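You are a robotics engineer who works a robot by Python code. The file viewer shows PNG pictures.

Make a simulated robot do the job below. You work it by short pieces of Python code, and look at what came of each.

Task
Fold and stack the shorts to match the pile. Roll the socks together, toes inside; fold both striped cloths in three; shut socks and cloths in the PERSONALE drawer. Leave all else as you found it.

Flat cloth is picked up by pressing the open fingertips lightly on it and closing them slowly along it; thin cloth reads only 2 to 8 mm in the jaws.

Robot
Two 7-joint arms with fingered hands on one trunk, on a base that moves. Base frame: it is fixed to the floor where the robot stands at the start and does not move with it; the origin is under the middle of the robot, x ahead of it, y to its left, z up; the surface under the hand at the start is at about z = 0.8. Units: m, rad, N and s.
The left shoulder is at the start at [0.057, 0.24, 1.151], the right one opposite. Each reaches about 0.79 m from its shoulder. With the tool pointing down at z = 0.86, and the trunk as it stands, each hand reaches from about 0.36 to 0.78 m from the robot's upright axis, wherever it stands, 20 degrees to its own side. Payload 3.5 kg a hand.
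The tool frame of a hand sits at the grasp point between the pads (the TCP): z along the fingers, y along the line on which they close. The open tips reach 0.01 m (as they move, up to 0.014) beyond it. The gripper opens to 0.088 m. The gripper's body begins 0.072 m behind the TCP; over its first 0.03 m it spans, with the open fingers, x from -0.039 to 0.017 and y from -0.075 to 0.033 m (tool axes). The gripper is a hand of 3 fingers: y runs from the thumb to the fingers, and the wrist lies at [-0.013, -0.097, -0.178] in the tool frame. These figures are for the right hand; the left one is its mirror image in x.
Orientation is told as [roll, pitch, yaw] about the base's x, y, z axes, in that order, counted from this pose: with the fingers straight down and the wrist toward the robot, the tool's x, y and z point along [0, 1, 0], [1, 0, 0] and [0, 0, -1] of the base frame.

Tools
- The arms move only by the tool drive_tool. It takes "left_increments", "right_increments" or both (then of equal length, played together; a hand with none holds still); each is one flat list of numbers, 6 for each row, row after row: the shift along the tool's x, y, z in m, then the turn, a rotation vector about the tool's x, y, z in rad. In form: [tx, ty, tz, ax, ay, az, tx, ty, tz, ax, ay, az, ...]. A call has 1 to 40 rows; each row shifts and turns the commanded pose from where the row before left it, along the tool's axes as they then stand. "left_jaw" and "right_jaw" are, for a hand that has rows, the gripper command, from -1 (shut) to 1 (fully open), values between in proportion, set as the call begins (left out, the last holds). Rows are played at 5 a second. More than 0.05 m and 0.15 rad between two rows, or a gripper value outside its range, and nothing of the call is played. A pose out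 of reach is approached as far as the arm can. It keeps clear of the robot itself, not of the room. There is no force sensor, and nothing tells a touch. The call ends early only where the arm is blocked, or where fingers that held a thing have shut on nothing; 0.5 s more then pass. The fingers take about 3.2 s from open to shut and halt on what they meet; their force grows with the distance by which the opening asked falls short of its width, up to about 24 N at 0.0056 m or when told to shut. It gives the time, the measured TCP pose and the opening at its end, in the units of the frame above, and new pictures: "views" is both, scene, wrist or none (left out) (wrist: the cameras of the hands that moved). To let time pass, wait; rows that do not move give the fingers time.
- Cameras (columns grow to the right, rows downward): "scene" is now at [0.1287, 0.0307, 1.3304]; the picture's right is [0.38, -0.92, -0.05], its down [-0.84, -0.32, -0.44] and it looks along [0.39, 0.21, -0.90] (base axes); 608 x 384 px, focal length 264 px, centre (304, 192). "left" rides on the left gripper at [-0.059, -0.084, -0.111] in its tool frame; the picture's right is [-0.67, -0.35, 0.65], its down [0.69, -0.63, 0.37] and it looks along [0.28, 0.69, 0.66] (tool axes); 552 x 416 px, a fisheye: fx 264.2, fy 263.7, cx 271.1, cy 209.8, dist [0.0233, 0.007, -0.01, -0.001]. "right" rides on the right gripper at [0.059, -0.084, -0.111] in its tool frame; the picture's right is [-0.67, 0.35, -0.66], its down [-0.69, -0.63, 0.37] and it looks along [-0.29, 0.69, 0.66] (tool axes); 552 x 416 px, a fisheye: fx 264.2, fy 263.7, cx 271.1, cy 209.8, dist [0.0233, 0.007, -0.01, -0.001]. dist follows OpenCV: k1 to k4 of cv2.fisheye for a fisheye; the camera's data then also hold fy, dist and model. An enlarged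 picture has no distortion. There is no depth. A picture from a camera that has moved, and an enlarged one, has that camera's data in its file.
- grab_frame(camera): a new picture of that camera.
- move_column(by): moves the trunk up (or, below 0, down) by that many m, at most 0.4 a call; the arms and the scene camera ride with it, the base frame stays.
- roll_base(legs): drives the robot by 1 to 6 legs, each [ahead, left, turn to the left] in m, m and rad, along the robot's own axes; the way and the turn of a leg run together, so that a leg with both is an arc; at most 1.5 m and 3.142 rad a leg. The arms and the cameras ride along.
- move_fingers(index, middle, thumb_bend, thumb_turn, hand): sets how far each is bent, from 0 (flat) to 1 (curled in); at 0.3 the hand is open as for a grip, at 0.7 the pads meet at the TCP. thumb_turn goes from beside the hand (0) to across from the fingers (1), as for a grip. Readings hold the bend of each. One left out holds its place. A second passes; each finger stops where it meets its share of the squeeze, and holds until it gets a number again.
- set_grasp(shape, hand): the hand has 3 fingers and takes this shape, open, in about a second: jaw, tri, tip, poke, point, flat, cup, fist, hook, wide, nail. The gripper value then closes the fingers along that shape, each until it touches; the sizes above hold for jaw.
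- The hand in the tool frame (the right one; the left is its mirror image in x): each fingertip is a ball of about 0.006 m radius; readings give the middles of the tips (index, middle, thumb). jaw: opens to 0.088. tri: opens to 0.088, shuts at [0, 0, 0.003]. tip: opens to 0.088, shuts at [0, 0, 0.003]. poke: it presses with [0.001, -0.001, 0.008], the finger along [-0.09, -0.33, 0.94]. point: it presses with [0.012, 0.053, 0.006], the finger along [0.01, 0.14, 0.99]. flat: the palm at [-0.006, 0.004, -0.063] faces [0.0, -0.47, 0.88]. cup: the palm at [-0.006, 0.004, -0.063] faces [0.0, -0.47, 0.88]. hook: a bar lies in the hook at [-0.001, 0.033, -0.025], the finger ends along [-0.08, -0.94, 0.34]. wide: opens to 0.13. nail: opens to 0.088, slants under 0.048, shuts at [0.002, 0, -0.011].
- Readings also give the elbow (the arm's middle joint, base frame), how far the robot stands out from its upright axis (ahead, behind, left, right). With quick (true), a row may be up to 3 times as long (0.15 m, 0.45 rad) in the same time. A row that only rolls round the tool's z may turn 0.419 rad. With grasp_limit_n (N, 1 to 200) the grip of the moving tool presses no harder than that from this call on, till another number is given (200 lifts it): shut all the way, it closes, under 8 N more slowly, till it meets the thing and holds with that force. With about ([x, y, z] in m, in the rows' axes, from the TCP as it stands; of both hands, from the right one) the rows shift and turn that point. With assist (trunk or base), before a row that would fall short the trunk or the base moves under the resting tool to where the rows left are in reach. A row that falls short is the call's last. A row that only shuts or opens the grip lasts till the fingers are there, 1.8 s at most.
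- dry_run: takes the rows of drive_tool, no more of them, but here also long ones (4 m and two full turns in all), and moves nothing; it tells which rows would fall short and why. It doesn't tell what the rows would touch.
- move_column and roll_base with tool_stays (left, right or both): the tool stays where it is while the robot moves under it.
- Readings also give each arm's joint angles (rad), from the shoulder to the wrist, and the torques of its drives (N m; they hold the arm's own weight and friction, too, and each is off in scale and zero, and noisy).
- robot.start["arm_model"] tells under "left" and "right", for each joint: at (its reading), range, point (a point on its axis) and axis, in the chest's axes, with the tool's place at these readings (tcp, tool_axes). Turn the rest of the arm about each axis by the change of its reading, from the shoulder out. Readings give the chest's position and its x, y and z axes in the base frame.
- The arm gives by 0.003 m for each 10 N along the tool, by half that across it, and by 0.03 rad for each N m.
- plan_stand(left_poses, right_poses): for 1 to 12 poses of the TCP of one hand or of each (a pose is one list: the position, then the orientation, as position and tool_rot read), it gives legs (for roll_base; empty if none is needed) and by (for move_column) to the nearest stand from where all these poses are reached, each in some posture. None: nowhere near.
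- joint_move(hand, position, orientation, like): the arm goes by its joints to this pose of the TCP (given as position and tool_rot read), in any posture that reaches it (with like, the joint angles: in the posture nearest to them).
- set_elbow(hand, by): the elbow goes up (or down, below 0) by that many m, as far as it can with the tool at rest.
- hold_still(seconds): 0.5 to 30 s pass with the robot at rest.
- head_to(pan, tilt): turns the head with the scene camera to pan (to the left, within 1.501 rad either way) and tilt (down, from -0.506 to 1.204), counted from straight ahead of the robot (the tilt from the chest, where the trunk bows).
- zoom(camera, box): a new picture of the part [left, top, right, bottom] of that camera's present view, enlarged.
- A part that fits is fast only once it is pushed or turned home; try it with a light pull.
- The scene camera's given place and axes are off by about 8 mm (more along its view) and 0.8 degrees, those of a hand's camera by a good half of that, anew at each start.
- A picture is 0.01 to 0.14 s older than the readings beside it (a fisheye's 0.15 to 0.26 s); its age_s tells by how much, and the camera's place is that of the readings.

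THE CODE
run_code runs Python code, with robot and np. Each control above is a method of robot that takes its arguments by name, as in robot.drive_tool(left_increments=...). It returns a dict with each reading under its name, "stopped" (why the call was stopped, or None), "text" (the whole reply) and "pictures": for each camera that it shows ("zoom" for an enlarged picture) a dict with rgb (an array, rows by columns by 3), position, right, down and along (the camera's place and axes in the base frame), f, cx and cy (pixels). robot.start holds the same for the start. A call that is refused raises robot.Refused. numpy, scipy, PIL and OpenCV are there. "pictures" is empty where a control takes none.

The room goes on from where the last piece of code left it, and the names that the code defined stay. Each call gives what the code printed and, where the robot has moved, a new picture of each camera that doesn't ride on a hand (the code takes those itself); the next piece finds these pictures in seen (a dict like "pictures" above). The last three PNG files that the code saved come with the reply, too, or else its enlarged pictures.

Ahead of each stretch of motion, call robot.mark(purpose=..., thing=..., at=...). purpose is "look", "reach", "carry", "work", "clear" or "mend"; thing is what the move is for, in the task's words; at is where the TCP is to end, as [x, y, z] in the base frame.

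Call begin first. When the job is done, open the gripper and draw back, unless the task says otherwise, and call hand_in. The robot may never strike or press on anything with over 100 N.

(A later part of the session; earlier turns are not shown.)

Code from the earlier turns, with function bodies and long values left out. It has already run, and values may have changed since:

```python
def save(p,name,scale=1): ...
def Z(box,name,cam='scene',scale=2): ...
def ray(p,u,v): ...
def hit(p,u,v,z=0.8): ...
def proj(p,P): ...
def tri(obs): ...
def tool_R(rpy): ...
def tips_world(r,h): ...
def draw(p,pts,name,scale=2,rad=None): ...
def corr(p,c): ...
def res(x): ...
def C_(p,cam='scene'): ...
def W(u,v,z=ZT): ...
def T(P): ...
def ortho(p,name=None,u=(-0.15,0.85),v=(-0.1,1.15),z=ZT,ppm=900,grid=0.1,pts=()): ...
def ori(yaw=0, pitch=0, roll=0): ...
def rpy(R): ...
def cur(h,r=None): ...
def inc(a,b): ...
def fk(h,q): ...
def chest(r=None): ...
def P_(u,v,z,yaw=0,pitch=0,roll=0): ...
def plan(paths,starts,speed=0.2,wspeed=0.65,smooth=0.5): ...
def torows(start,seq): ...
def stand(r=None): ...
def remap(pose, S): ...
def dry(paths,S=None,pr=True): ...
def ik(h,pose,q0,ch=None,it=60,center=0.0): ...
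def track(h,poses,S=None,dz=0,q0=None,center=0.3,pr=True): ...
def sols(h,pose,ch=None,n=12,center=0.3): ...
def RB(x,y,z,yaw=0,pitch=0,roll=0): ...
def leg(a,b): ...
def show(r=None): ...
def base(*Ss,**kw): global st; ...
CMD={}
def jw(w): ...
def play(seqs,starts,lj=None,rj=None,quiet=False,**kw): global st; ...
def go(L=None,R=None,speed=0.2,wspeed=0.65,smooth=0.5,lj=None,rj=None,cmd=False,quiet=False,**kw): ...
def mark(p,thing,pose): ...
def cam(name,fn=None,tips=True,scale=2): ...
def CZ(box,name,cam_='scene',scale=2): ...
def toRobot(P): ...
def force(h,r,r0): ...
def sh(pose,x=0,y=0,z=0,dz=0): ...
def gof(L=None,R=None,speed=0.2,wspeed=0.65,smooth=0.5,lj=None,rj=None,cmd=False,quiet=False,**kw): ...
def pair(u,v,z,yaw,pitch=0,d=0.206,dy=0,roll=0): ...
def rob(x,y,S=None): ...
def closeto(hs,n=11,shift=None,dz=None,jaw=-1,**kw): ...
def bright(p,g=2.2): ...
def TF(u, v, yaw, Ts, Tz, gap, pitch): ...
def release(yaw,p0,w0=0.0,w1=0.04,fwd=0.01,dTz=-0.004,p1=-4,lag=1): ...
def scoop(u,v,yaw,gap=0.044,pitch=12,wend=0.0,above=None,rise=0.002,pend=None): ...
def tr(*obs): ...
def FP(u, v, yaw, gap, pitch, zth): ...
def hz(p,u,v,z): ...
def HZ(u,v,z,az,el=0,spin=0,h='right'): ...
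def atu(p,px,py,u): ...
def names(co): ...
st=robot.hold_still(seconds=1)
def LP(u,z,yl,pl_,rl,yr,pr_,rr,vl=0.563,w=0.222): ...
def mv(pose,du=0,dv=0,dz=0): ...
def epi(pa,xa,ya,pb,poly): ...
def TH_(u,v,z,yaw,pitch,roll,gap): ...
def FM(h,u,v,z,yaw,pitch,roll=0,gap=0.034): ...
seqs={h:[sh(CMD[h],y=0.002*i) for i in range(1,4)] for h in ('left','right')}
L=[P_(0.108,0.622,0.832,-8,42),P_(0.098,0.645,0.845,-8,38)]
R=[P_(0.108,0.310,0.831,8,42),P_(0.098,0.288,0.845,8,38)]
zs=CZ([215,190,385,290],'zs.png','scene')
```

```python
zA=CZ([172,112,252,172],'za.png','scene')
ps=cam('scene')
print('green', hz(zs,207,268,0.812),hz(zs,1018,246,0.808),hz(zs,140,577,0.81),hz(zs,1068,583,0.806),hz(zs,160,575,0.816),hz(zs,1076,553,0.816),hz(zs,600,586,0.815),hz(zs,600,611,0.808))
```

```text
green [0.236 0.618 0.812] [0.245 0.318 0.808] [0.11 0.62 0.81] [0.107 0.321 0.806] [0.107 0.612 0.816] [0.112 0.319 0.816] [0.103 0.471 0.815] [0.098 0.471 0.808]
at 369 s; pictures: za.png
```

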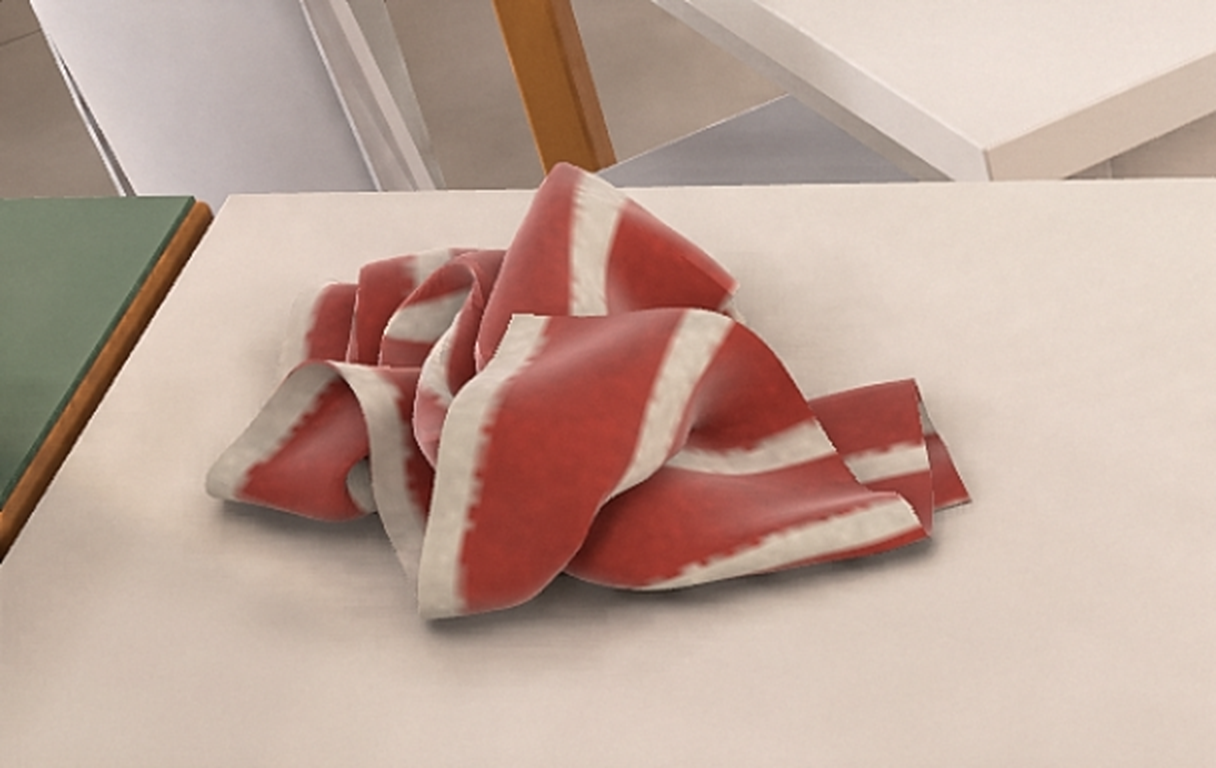

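```python
for S in [(-0.255,0.66,-30),(-0.255,0.66,-42),(-0.255,0.70,-50),(-0.255,0.72,-60)]:
    out=[]
    for pt in (15,5,-5,-15,-25):
        for yw in (0,):
            a=P_(*rob(0.40,0.30,S),0.95,S[2],20)
            t=dry({'left':[a,P_(0.55,0.8,0.92,yw,max(pt,10)),P_(0.603,0.795,0.845,yw,pt)]},S=S,pr=False)
            out.append((pt,'ok' if 'every row' in t else t[:90].replace('\n',' ')))
    print(S,out)
```

```text
(-0.255, 0.66, -30) [(15, 'left hand would fall short: row 1 (row 1: joint 4 at its end (1 is at the shoulder); short'), (5, 'left hand would fall short: row 1 (row 1: joint 4 at its end (1 is at the shoulder); short'), (-5, 'left hand would fall short: row 1, 3 (row 1: joint 4 at its end (1 is at the shoulder); sh'), (-15, 'left hand would fall short: row 1, 3 (row 1: joint 4 at its end (1 is at the shoulder); sh'), (-25, 'left hand would fall short: row 1, 3 (row 1: joint 4 at its end (1 is at the shoulder); sh')]
(-0.255, 0.66, -42) [(15, 'left hand would fall short: row 1 (row 1: joint 4 at its end (1 is at the shoulder); short'), (5, 'left hand would fall short: row 1 (row 1: joint 4 at its end (1 is at the shoulder); short'), (-5, 'left hand would fall short: row 1 (row 1: joint 4 at its end (1 is at the shoulder); short'), (-15, 'left hand would fall short: row 1, 3 (row 1: joint 4 at its end (1 is at the shoulder); sh'), (-25, 'left hand would fall short: row 1, 3 (row 1: joint 4 at its end (1 is at the shoulder); sh')]
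(-0.255, 0.7, -50) [(15, 'left hand would fall short: row 1 (row 1: joint 4 at its end (1 is at the shoulder); short'), (5, 'left hand would fall short: row 1 (row 1: joint 4 at its end (1 is at the shoulder); short'), (-5, 'left hand would fall short: row 1 (row 1: joint 4 at its end (1 is at the shoulder); short'), (-15, 'left hand would fall short: row 1, 3 (row 1: joint 4 at its end (1 is at the shoulder); sh'), (-25, 'left hand would fall short: row 1, 3 (row 1: joint 4 at its end (1 is at the shoulder); sh')]
(-0.255, 0.72, -60) [(15, 'left hand would fall short: row 1, 2 (row 1: joint 4 at its end (1 is at the shoulder); sh'), (5, 'left hand would fall short: row 1, 2 (row 1: joint 4 at its end (1 is at the shoulder); sh'), (-5, 'left hand would fall short: row 1, 2 (row 1: joint 4 at its end (1 is at the shoulder); sh'), (-15, 'left hand would fall short: row 1, 2 (row 1: joint 4 at its end (1 is at the shoulder); sh'), (-25, 'left hand would fall short: row 1, 2, 3 (row 1: joint 4 at its end (1 is at the shoulder);')]
at 369 s; pictures: scene
```

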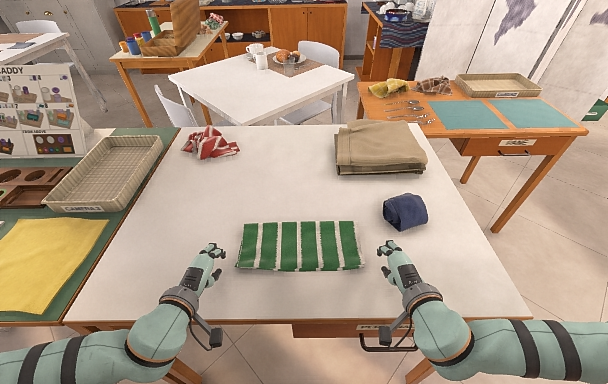

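```python
mark('reach','red striped cloth',P_(0.33,0.66,0.94))
gof([P_(0.10,0.70,0.90,5,32),P_(0.11,0.82,0.94,30,18)],[P_(0.10,0.275,0.90,12,40),P_(0.10,0.26,0.97,20,45)],speed=0.2,cmd=True,lj=jw(0.044),quiet=True)
base((-0.265,0.68,-43))
zB=CZ([20,90,200,220],'zb.png','scene')
```

```text
l [0.3281 0.6281 0.9385] ypr [-13.3  18.1  -0.1] w 0.043 q [ 0.61  1.46 -0.69  2.31  0.91 -1.74  2.18]
r [-0.0631  0.2267  0.9698] ypr [-22.9  44.8  -0.4] w 0.0204 q [ 0.88  1.47 -1.28  2.47 -0.26 -1.09  2.18]
stand [ -0.267   0.679 -43.329] chest [-0.257  0.673  1.154] t 373.7 stopped None
at 374 s; pictures: scene, zb.png
```

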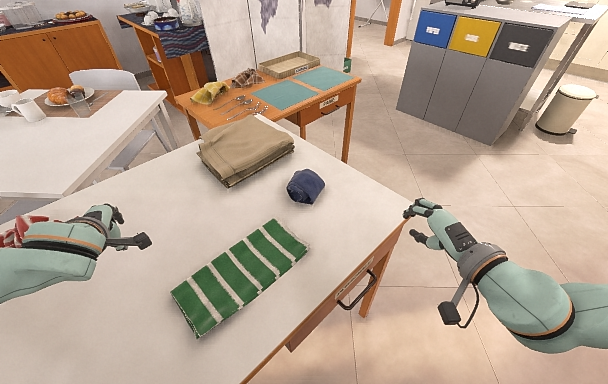

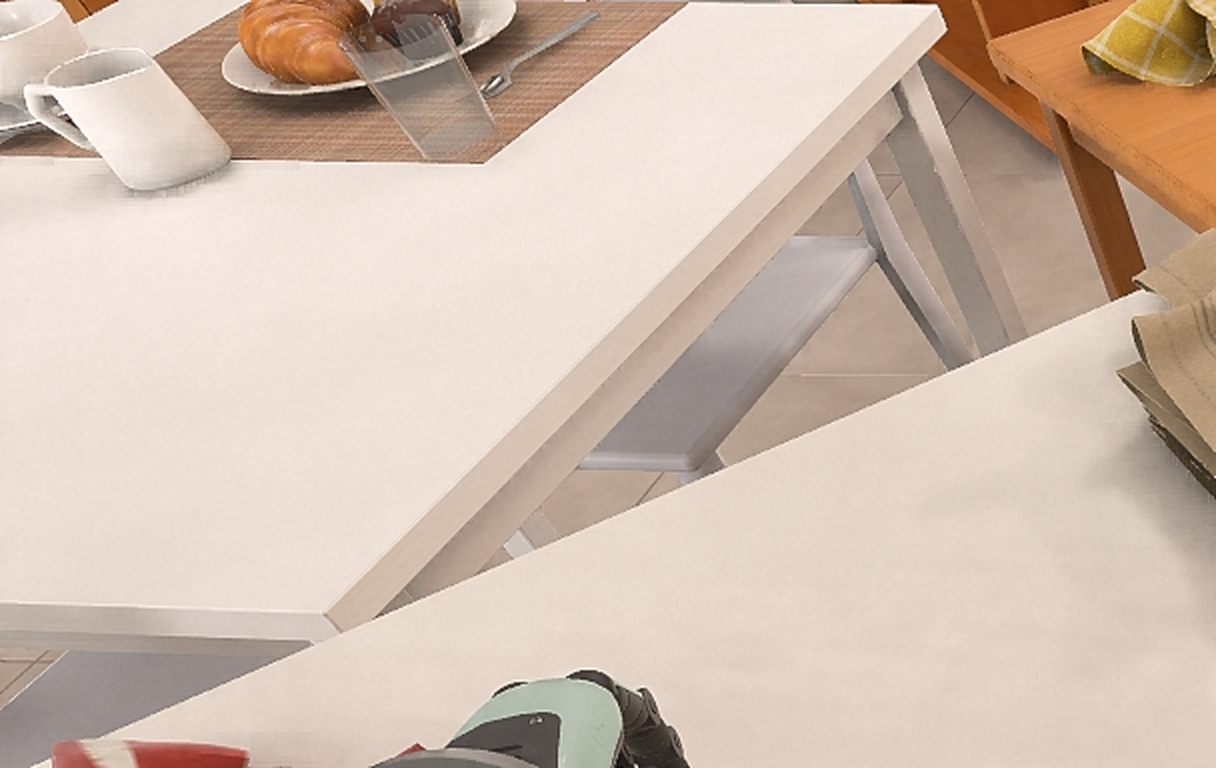

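```python
pl0=cam('left','l0.png')
A0=P_(0.575,0.80,0.915,-5,3)
mark('reach','red striped cloth',A0)
gof([A0],None,speed=0.22,smooth=0.6)
pl=cam('left','l.png')
print(np.array(proj(pl,W(0.593,0.808,0.854))),np.array(proj(pl0,W(0.593,0.808,0.854))))
```

```text
l [0.5747 0.8004 0.915 ] ypr [-5.   3.2  0. ] w 0.043 q [ 0.7   1.46 -0.68  1.11  1.42 -0.95  0.91]
r [-0.0633  0.2267  0.9699] ypr [-22.9  44.8  -0.4] w 0.0204 q [ 0.88  1.47 -1.28  2.47 -0.26 -1.09  2.18]
stand [ -0.267   0.679 -43.329] chest [-0.257  0.673  1.154] t 376.2 stopped None
err {'l': array([-0.3,  0.4,  0. ])}
[315.9303 268.4115] [203.9318 284.2544]
at 376 s; pictures: scene, l0.png, l.png
```

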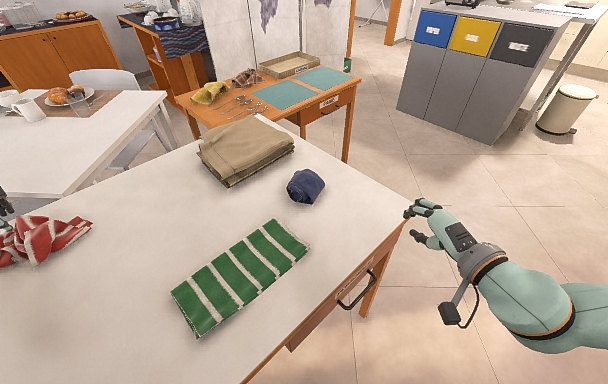

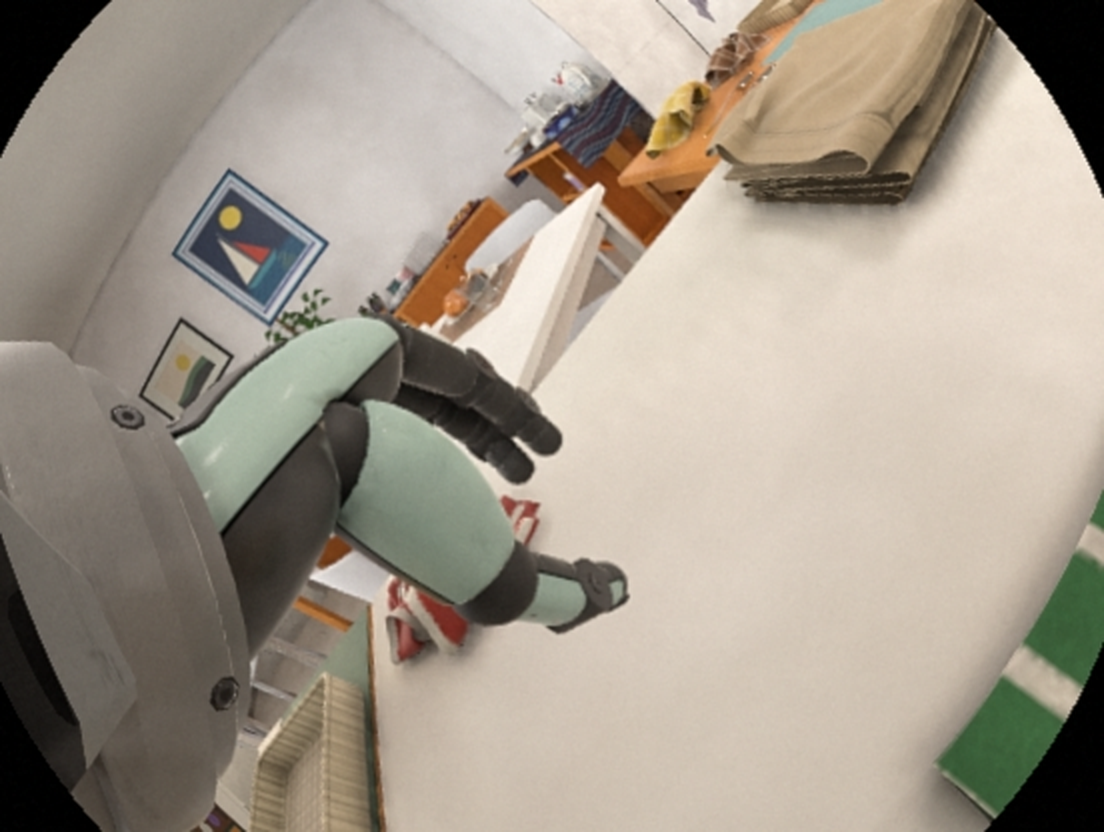

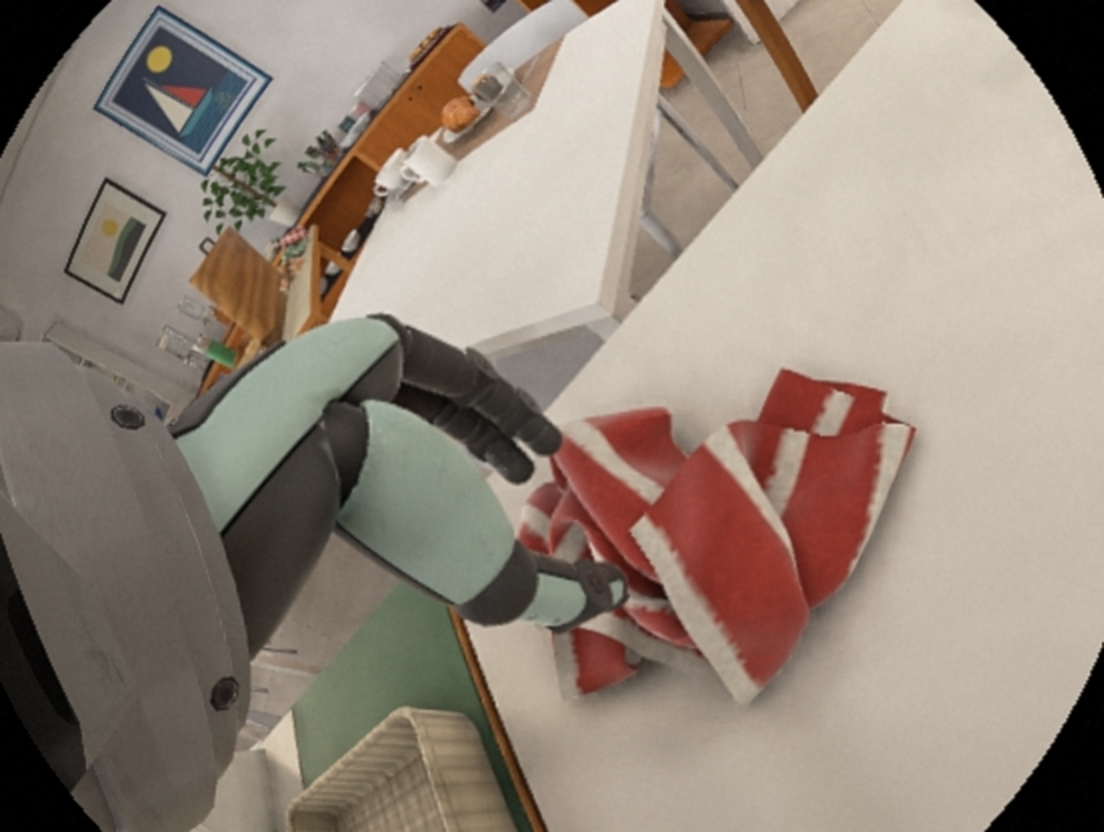

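```python
zl=CZ([255,185,415,355],'zl.png','left')
zB=CZ([0,195,100,275],'zb.png','scene')
```

```text
at 376 s; pictures: zl.png, zb.png
```

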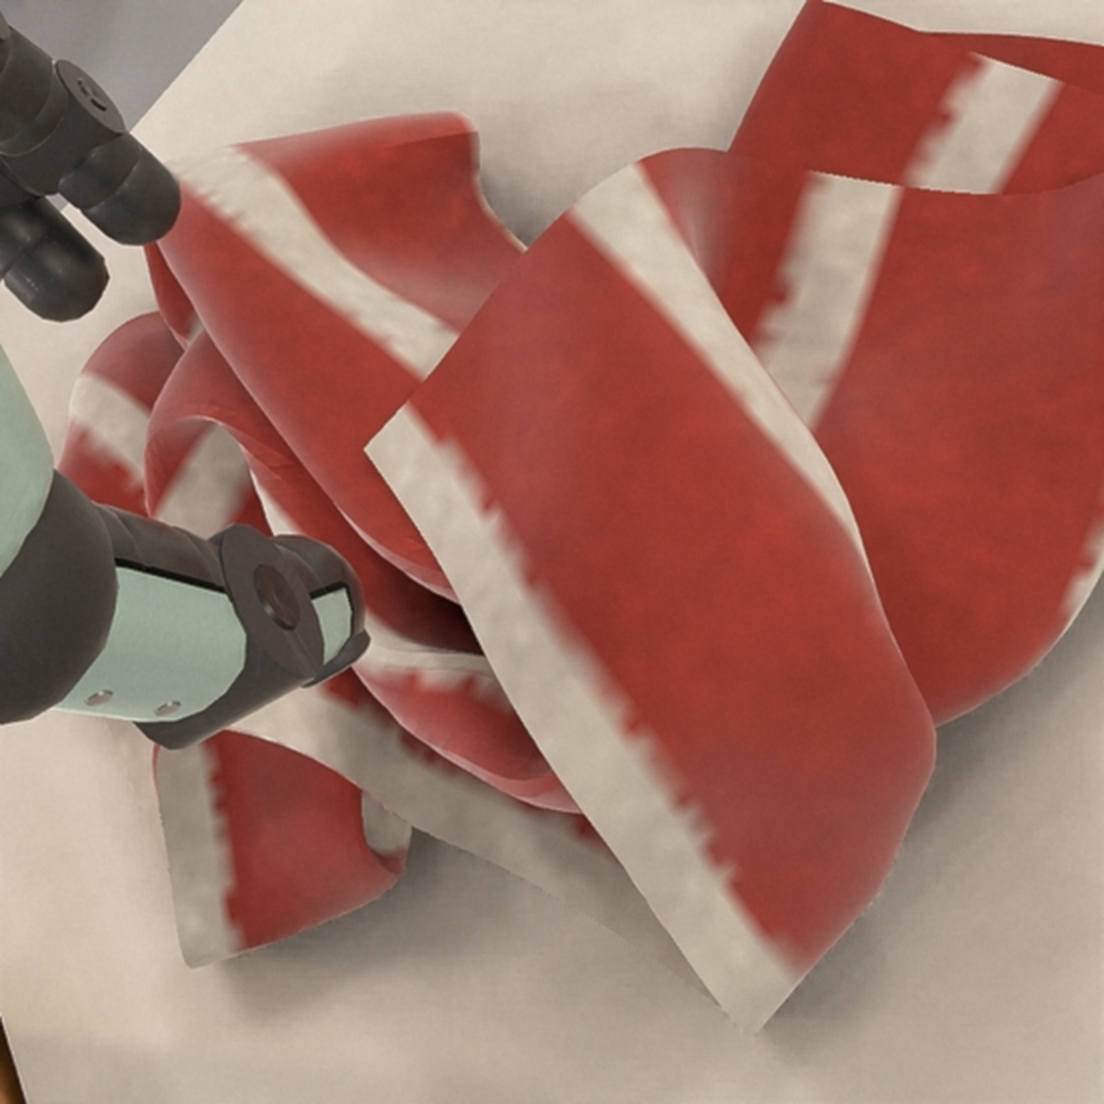

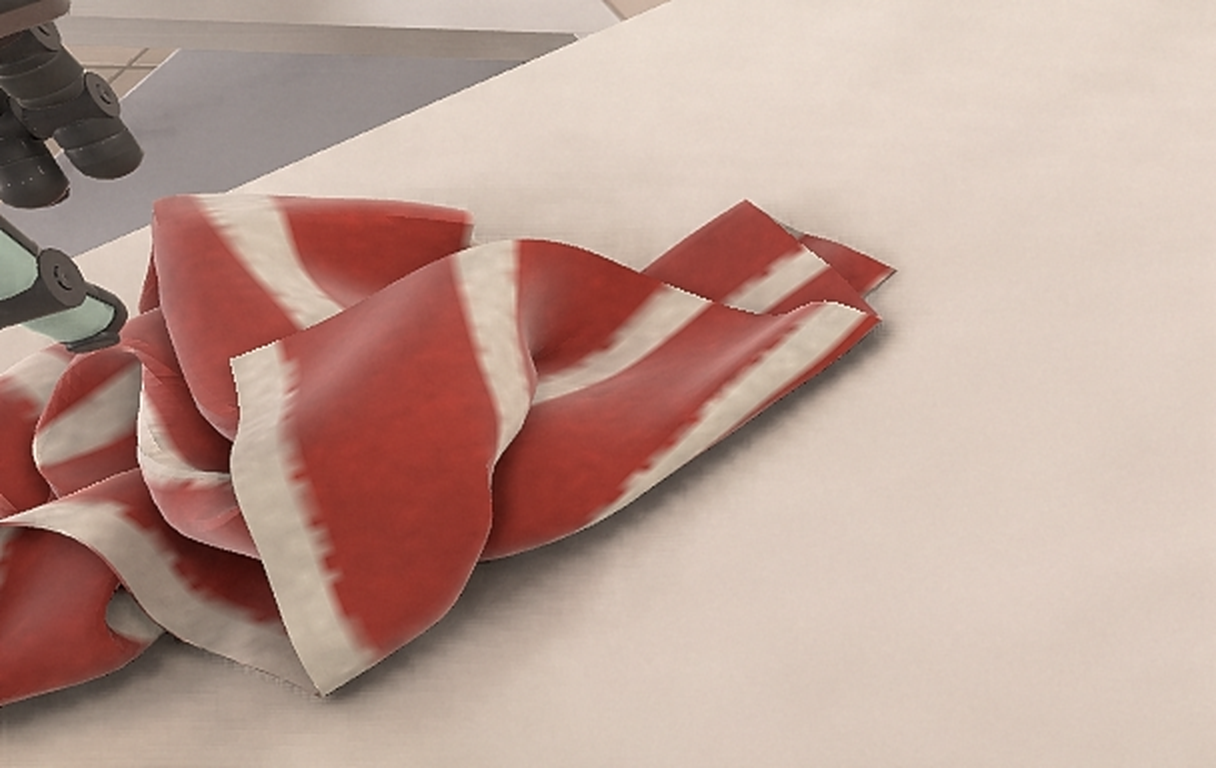

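```python
print('A',tr((zl,365,448),(zB,231,359),(zA,513,314)))
print('white inner',tr((zl,408,403),(zB,281,341),(zA,549,316)))
print('stripe1',tr((zl,568,208),(zB,456,255),(zA,686,309)),tr((zl,640,162),(zB,517,240),(zA,735,318)))
print('stripe2',tr((zl,812,171),(zB,667,284),(zA,812,420)))
print('near fold',tr((zl,755,1033),(zB,322,695),(zA,422,618)))
print('peak',tr((zl,236,146),(zB,272,197),(zA,625,195)),tr((zl,474,120),(zB,470,212),(zA,739,288)))
for x,y in [(420,378),(460,335),(350,320),(300,280)]: print('epi',x,y,[tuple(hz(zl,x,y,z)) for z in (0.85,0.84,0.83)])
print('white edge'); 
for z in (0.85,0.845,0.84): 
    P=hit(zl,455/2,590/2,z); print(T(P).round(3),np.array(proj(zB,P))*2,np.array(proj(zA,P))*2)
for z in (0.85,0.84,0.83): 
    P=hit(zl,355/2,325/2,z); print('stripe behind',T(P).round(3),np.array(proj(zB,P))*2,np.array(proj(zA,P))*2)
```

```text
A (array([0.597, 0.808, 0.852]), array([0.0003, 0.0009, 0.0008]))
white inner (array([0.599, 0.799, 0.85 ]), array([0.0003, 0.001 , 0.0009]))
stripe1 (array([0.603, 0.762, 0.849]), array([0.0005, 0.0012, 0.0012])) (array([0.602, 0.75 , 0.845]), array([0.0002, 0.0009, 0.0008]))
stripe2 (array([0.6  , 0.734, 0.814]), array([0.0004, 0.0013, 0.0013]))
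near fold (array([0.523, 0.826, 0.804]), array([0.0001, 0.0006, 0.0006]))
peak (array([0.669, 0.796, 0.845]), array([0.0006, 0.0016, 0.0012])) (array([0.646, 0.762, 0.829]), array([0.0007, 0.0006, 0.0002]))
epi 420 378 [(np.float64(0.6), np.float64(0.795), np.float64(0.85)), (np.float64(0.607), np.float64(0.797), np.float64(0.84)), (np.float64(0.615), np.float64(0.8), np.float64(0.83))]
epi 460 335 [(np.float64(0.601), np.float64(0.786), np.float64(0.85)), (np.float64(0.608), np.float64(0.788), np.float64(0.84)), (np.float64(0.615), np.float64(0.79), np.float64(0.83))]
epi 350 320 [(np.float64(0.618), np.float64(0.798), np.float64(0.85)), (np.float64(0.626), np.float64(0.801), np.float64(0.84)), (np.float64(0.634), np.float64(0.803), np.float64(0.83))]
epi 300 280 [(np.float64(0.631), np.float64(0.801), np.float64(0.85)), (np.float64(0.64), np.float64(0.803), np.float64(0.84)), (np.float64(0.649), np.float64(0.806), np.float64(0.83))]
white edge
[0.572 0.81  0.85 ] [235.153  426.1534] [486.599  371.2138]
[0.575 0.811 0.845] [240.6417 435.2793] [488.49   381.2449]
[0.578 0.813 0.84 ] [246.0584 444.2857] [490.3585 391.1572]
stripe behind [0.616 0.798 0.85 ] [269.6248 298.2363] [571.4181 282.2919]
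stripe behind [0.624 0.801 0.84 ] [281.4598 310.2289] [578.7175 297.7004]
stripe behind [0.632 0.803 0.83 ] [292.9453 321.8672] [585.8251 312.7041]
at 376 s; pictures: none, as the robot has not moved
```

```python
g=0.034
B0=FM('left',0.620,0.793,0.870,4,-4,gap=g); B1=FM('left',0.613,0.793,0.840,5,-5,gap=g)
mark('reach','red striped cloth',B1)
gof([B0,B1],None,speed=[0.1,0.05],lj=jw(g),cmd=True)
zl=CZ([220,185,380,345],'zl.png','left')
zB=CZ([0,195,100,275],'zb.png','scene')
print([T(x).round(4) for x in tips_world(st,'left')])
```

```text
l [0.5906 0.7891 0.845 ] ypr [ 5.1 -4.9  0.1] w 0.0346 q [ 0.9   1.16 -0.72  0.64  1.4  -1.06  0.86]
r [-0.0633  0.2265  0.9698] ypr [-22.9  44.8  -0.4] w 0.0204 q [ 0.88  1.47 -1.28  2.47 -0.26 -1.09  2.18]
stand [ -0.267   0.679 -43.329] chest [-0.257  0.673  1.154] t 378.5 stopped None
err {'l': array([-0.1,  0.1,  0. ])}
[array([0.6133, 0.7863, 0.8393]), array([0.6114, 0.8001, 0.8406]), array([0.566 , 0.7874, 0.8448])]
at 379 s; pictures: scene, zl.png, zb.png
```

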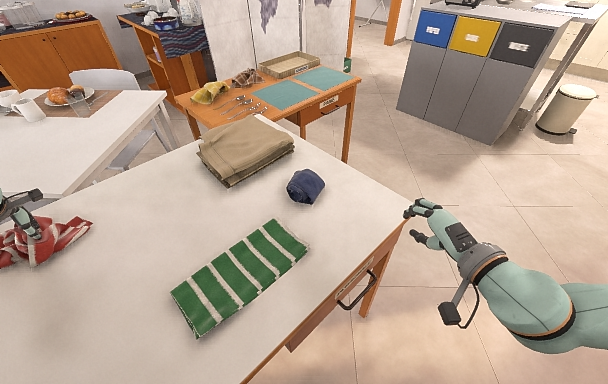

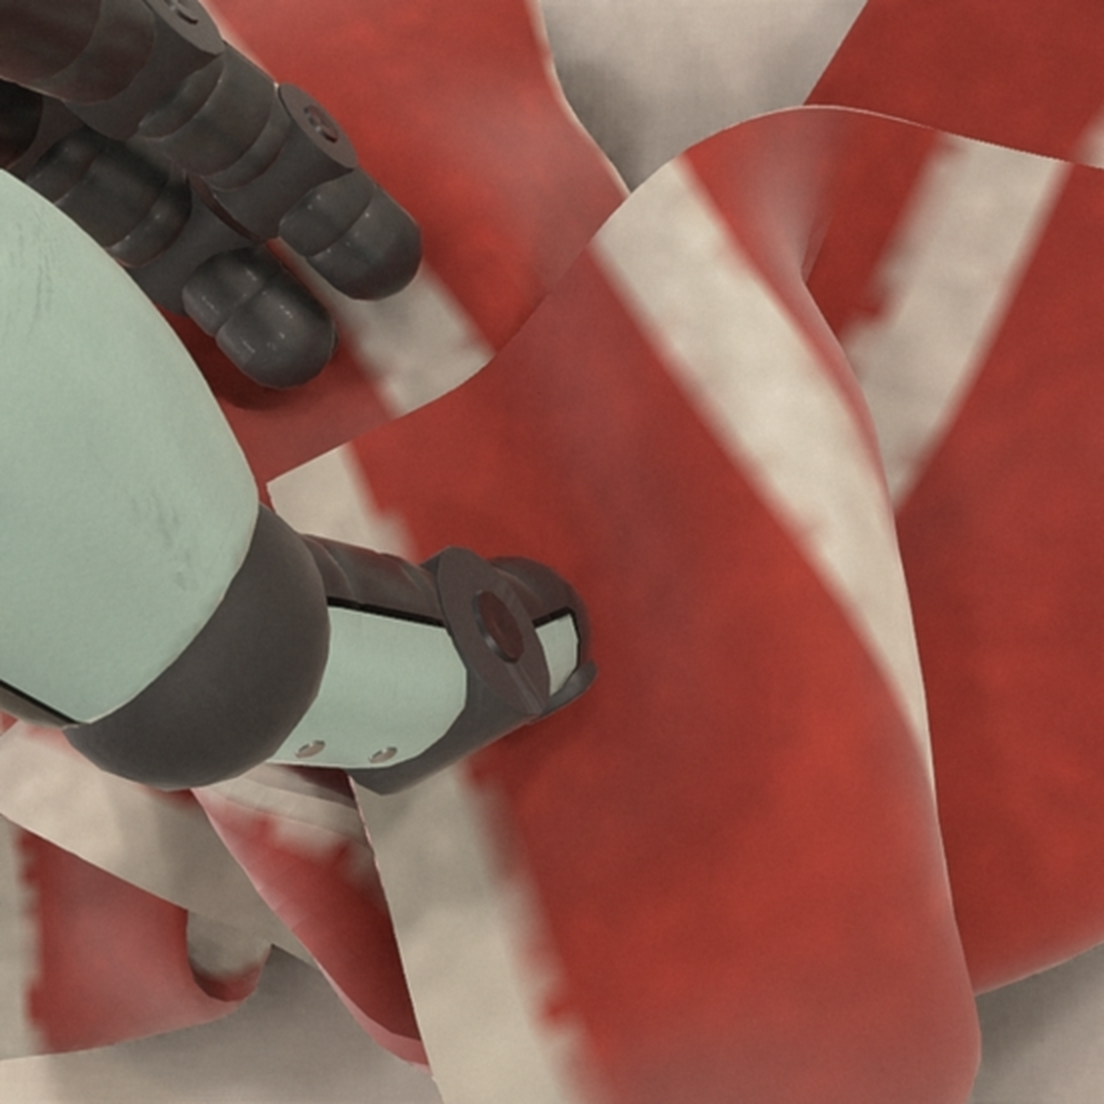

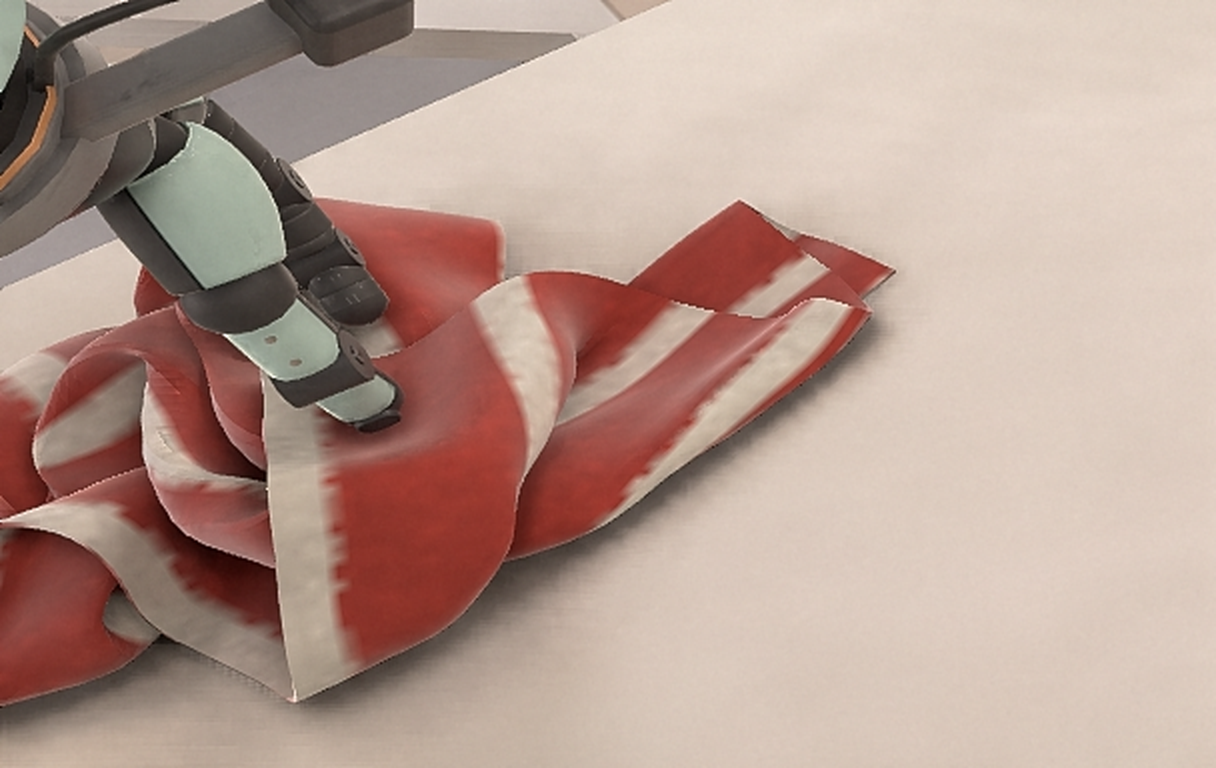

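```python
print('A',tr((zl,268,483),(zB,262,366)))
print('stripe1',tr((zl,592,243),(zB,470,300)),tr((zl,682,154),(zB,527,274)))
for x,y in [(268,483),(348,442),(430,402),(490,360)]:
  for z in (0.845,0.84,0.835,0.83): 
    P=hit(zl,x/2,y/2,z); print((x,y),T(P).round(3),(np.array(proj(zB,P))*2).round())
```

```text
A (array([0.594, 0.803, 0.848]), array([0.0005, 0.0005]))
stripe1 (array([0.6  , 0.766, 0.835]), array([0.0006, 0.0006])) (array([0.603, 0.754, 0.833]), array([0.0006, 0.0006]))
(268, 483) [0.596 0.806 0.845] [254. 373.]
(268, 483) [0.6   0.809 0.84 ] [251. 385.]
(268, 483) [0.603 0.812 0.835] [248. 397.]
(268, 483) [0.606 0.816 0.83 ] [245. 408.]
(348, 442) [0.594 0.795 0.845] [306. 355.]
(348, 442) [0.597 0.798 0.84 ] [305. 366.]
(348, 442) [0.6   0.801 0.835] [304. 377.]
(348, 442) [0.604 0.804 0.83 ] [303. 388.]
(430, 402) [0.592 0.785 0.845] [355. 338.]
(430, 402) [0.595 0.788 0.84 ] [356. 348.]
(430, 402) [0.598 0.79  0.835] [356. 359.]
(430, 402) [0.601 0.793 0.83 ] [357. 369.]
(490, 360) [0.591 0.778 0.845] [391. 323.]
(490, 360) [0.594 0.78  0.84 ] [393. 333.]
(490, 360) [0.597 0.782 0.835] [395. 342.]
(490, 360) [0.6   0.784 0.83 ] [397. 352.]
at 379 s; pictures: none, as the robot has not moved
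```

```python
g=0.056
B2=FM('left',0.610,0.797,0.834,5,-7,gap=g)
gof([B2],None,speed=0.018,lj=jw(g),cmd=True,smooth=0.3)
zl=CZ([220,185,380,345],'zl.png','left')
zB=CZ([0,195,100,275],'zb.png','scene')
print([T(x).round(4) for x in tips_world(st,'left')])
```

```text
l [0.5768 0.7916 0.842 ] ypr [ 5.  -6.7 -0.1] w 0.0545 q [ 0.85  1.2  -0.71  0.74  1.43 -1.1   0.91]
r [-0.0632  0.2266  0.9699] ypr [-22.9  44.8  -0.4] w 0.0204 q [ 0.88  1.47 -1.28  2.47 -0.26 -1.09  2.18]
stand [ -0.267   0.679 -43.329] chest [-0.257  0.673  1.154] t 380.0 stopped None
err {'l': array([-0.1, -0.5,  0.9])}
[array([0.6102, 0.7896, 0.8343]), array([0.6099, 0.8036, 0.8352]), array([0.5422, 0.7879, 0.8432])]
at 380 s; pictures: scene, zl.png, zb.png
```

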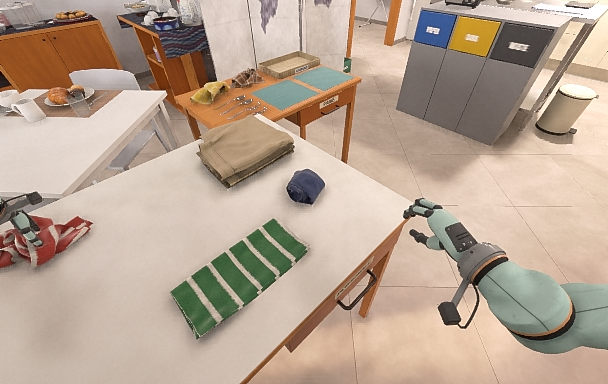

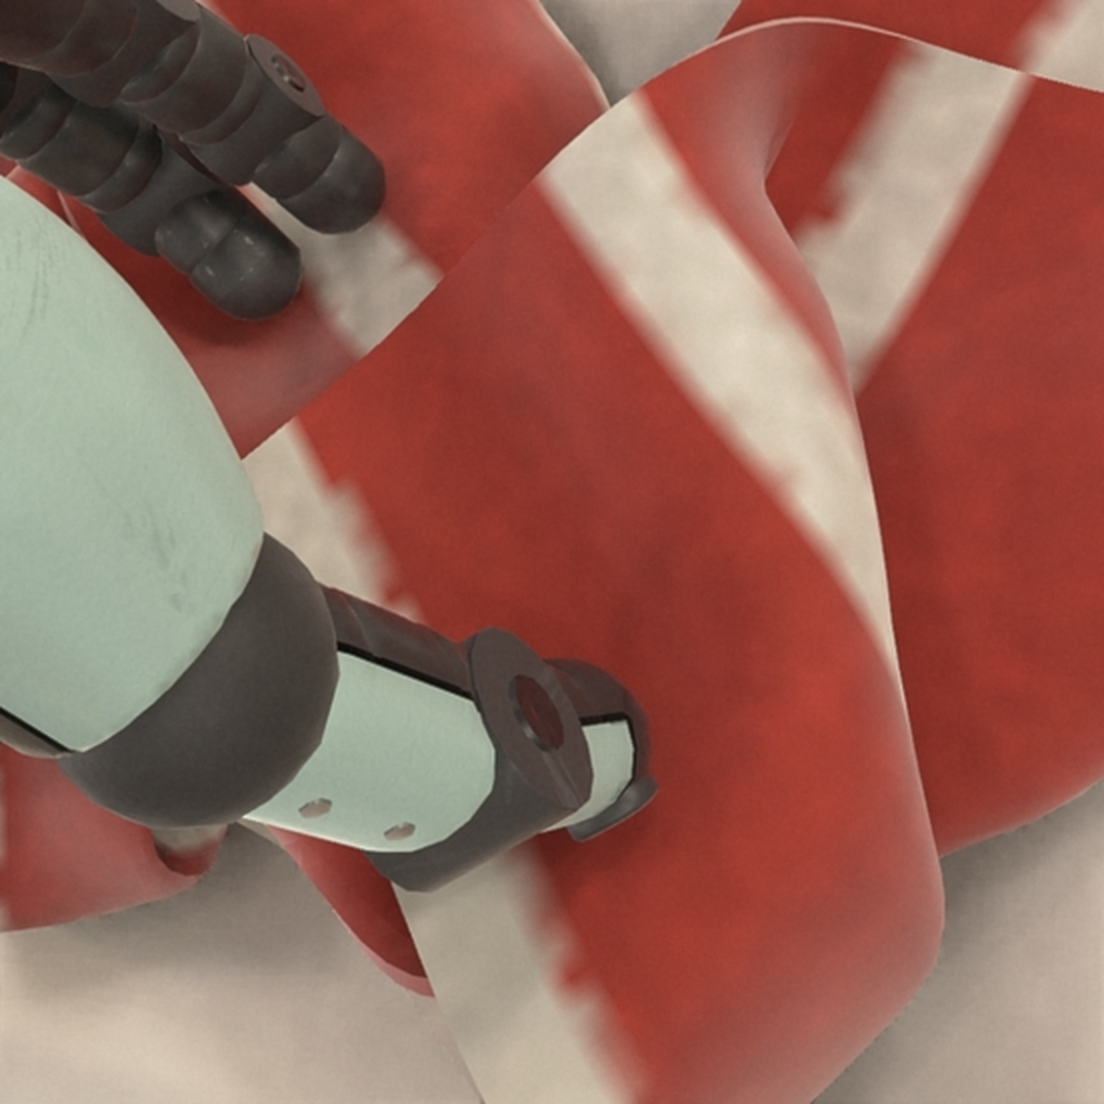

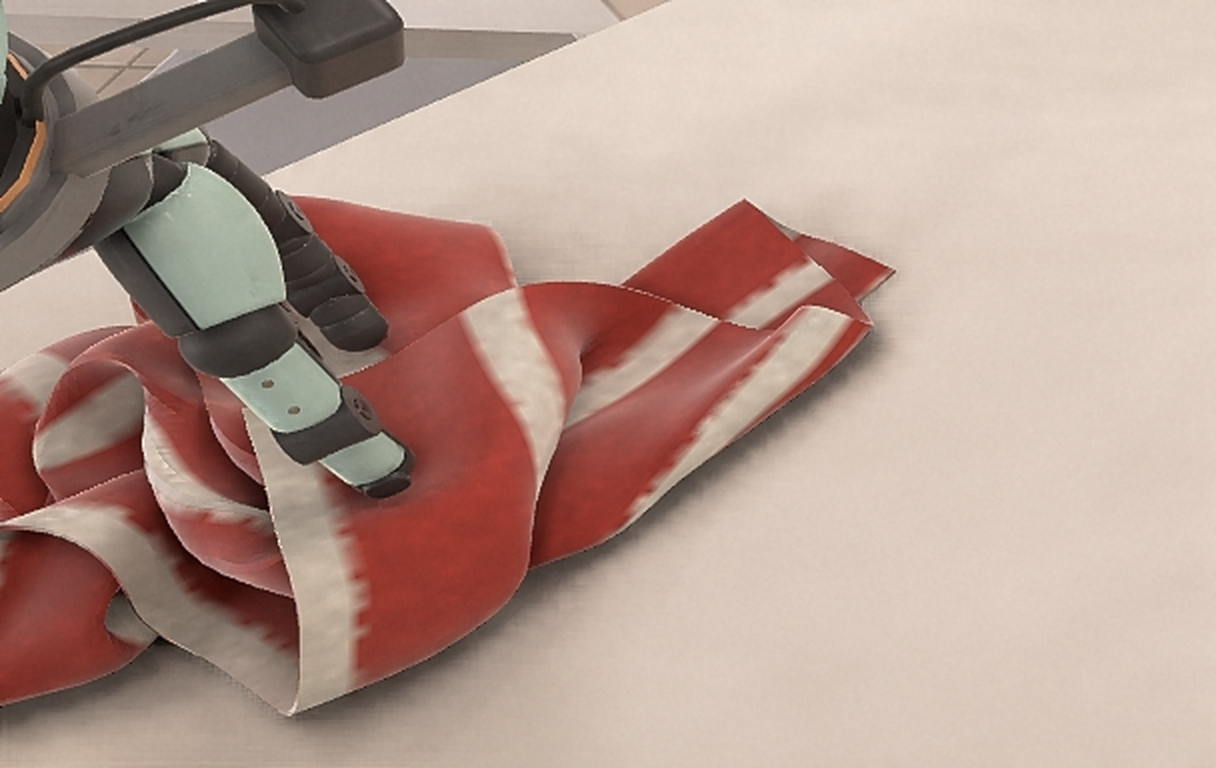

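```python
print('A',tr((zl,232,468),(zB,245,408)))
print('stripe1',tr((zl,538,175),(zB,458,313)),tr((zl,637,90),(zB,516,287)))
for x,y in [(293,420),(365,357),(442,280)]:
  for z in (0.845,0.84,0.835,0.83): 
    P=hit(zl,x/2,y/2,z); print((x,y),T(P).round(3),(np.array(proj(zB,P))*2).round())
zB2=CZ([12,222,44,246],'zb2.png','scene')
```

```text
A (array([0.584, 0.809, 0.845]), array([0.0002, 0.0002]))
stripe1 (array([0.592, 0.767, 0.839]), array([0.0004, 0.0004])) (array([0.593, 0.755, 0.838]), array([0.0003, 0.0003]))
(293, 420) [0.584 0.801 0.845] [286. 389.]
(293, 420) [0.588 0.804 0.84 ] [285. 400.]
(293, 420) [0.591 0.807 0.835] [283. 411.]
(293, 420) [0.594 0.81  0.83 ] [282. 422.]
(365, 357) [0.585 0.79  0.845] [336. 365.]
(365, 357) [0.588 0.793 0.84 ] [336. 376.]
(365, 357) [0.591 0.796 0.835] [336. 386.]
(365, 357) [0.594 0.798 0.83 ] [336. 396.]
(442, 280) [0.586 0.779 0.845] [387. 338.]
(442, 280) [0.589 0.782 0.84 ] [389. 348.]
(442, 280) [0.592 0.784 0.835] [391. 357.]
(442, 280) [0.595 0.786 0.83 ] [393. 366.]
at 380 s; pictures: zb2.png
```

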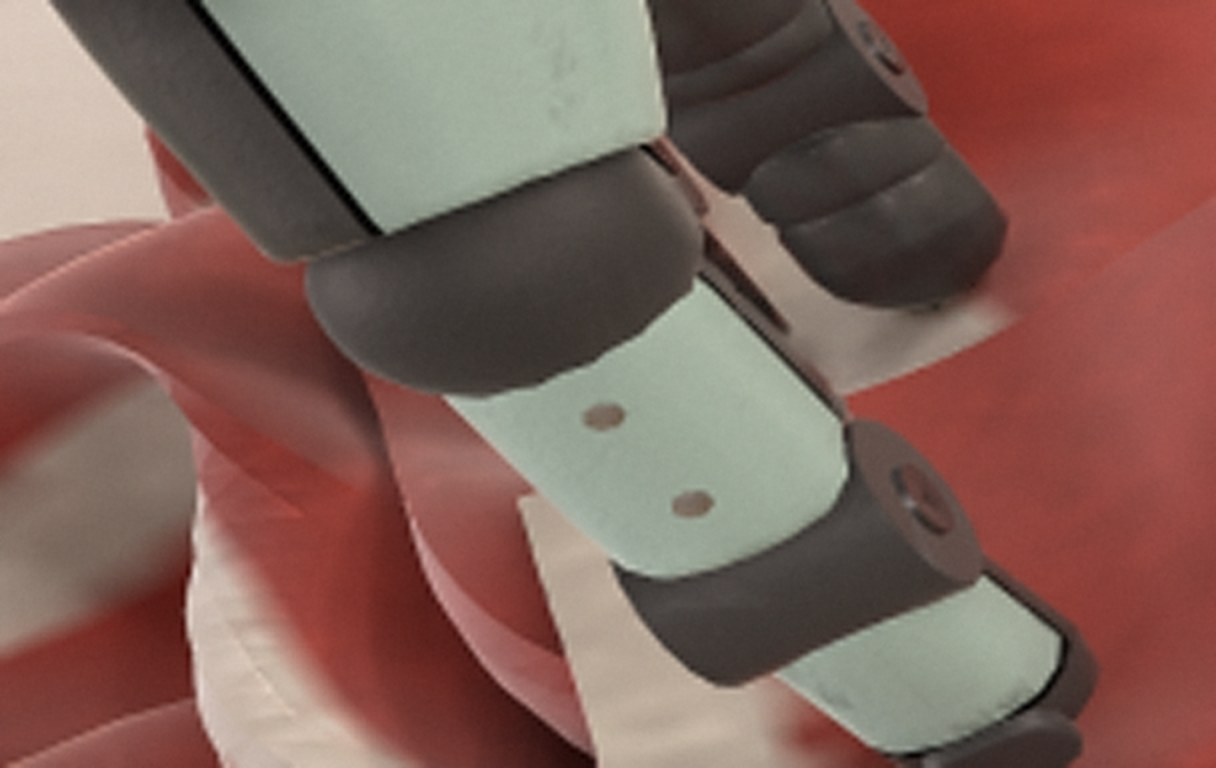

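```python
def gapseq(h,pts,yaw,pitch):
    return [FM(h,u,v,z,yaw,pitch,gap=g) for u,v,z,g in pts]
pts=[(0.605,0.797,0.833,0.0495),(0.600,0.7965,0.8325,0.044),(0.595,0.796,0.832,0.039),(0.591,0.796,0.833,0.034),(0.587,0.7955,0.837,0.03),(0.583,0.795,0.842,0.03),(0.579,0.795,0.846,0.03)]
play({'left':gapseq('left',pts,5,-7)},dict(CMD),lj=jw(0.03))
zl=CZ([220,185,380,345],'zl.png','left')
zB=CZ([0,195,100,275],'zb.png','scene')
print([T(x).round(4) for x in tips_world(st,'left')])
```

```text
!! ['stopped in row 7 (left hand): the held thing left the tool; the commanded pose is now the measured one']
l [0.5579 0.7907 0.8519] ypr [ 5.  -6.6 -0.1] w 0.0257 q [ 0.78  1.31 -0.76  0.96  1.45 -1.11  1.07]
r [-0.0634  0.2267  0.97  ] ypr [-22.9  44.8  -0.4] w 0.0204 q [ 0.88  1.47 -1.28  2.47 -0.26 -1.09  2.18]
stand [ -0.267   0.679 -43.329] chest [-0.257  0.673  1.154] t 381.8 stopped stopped in row 7 (left hand): the held thing left the tool; the commanded pose is now the measured one
err {'l': array([-0.9, -0.5,  0.4])}
[array([0.5779, 0.7863, 0.8462]), array([0.5773, 0.8013, 0.8462]), array([0.538 , 0.7889, 0.852 ])]
at 382 s; pictures: scene, zl.png, zb.png
```

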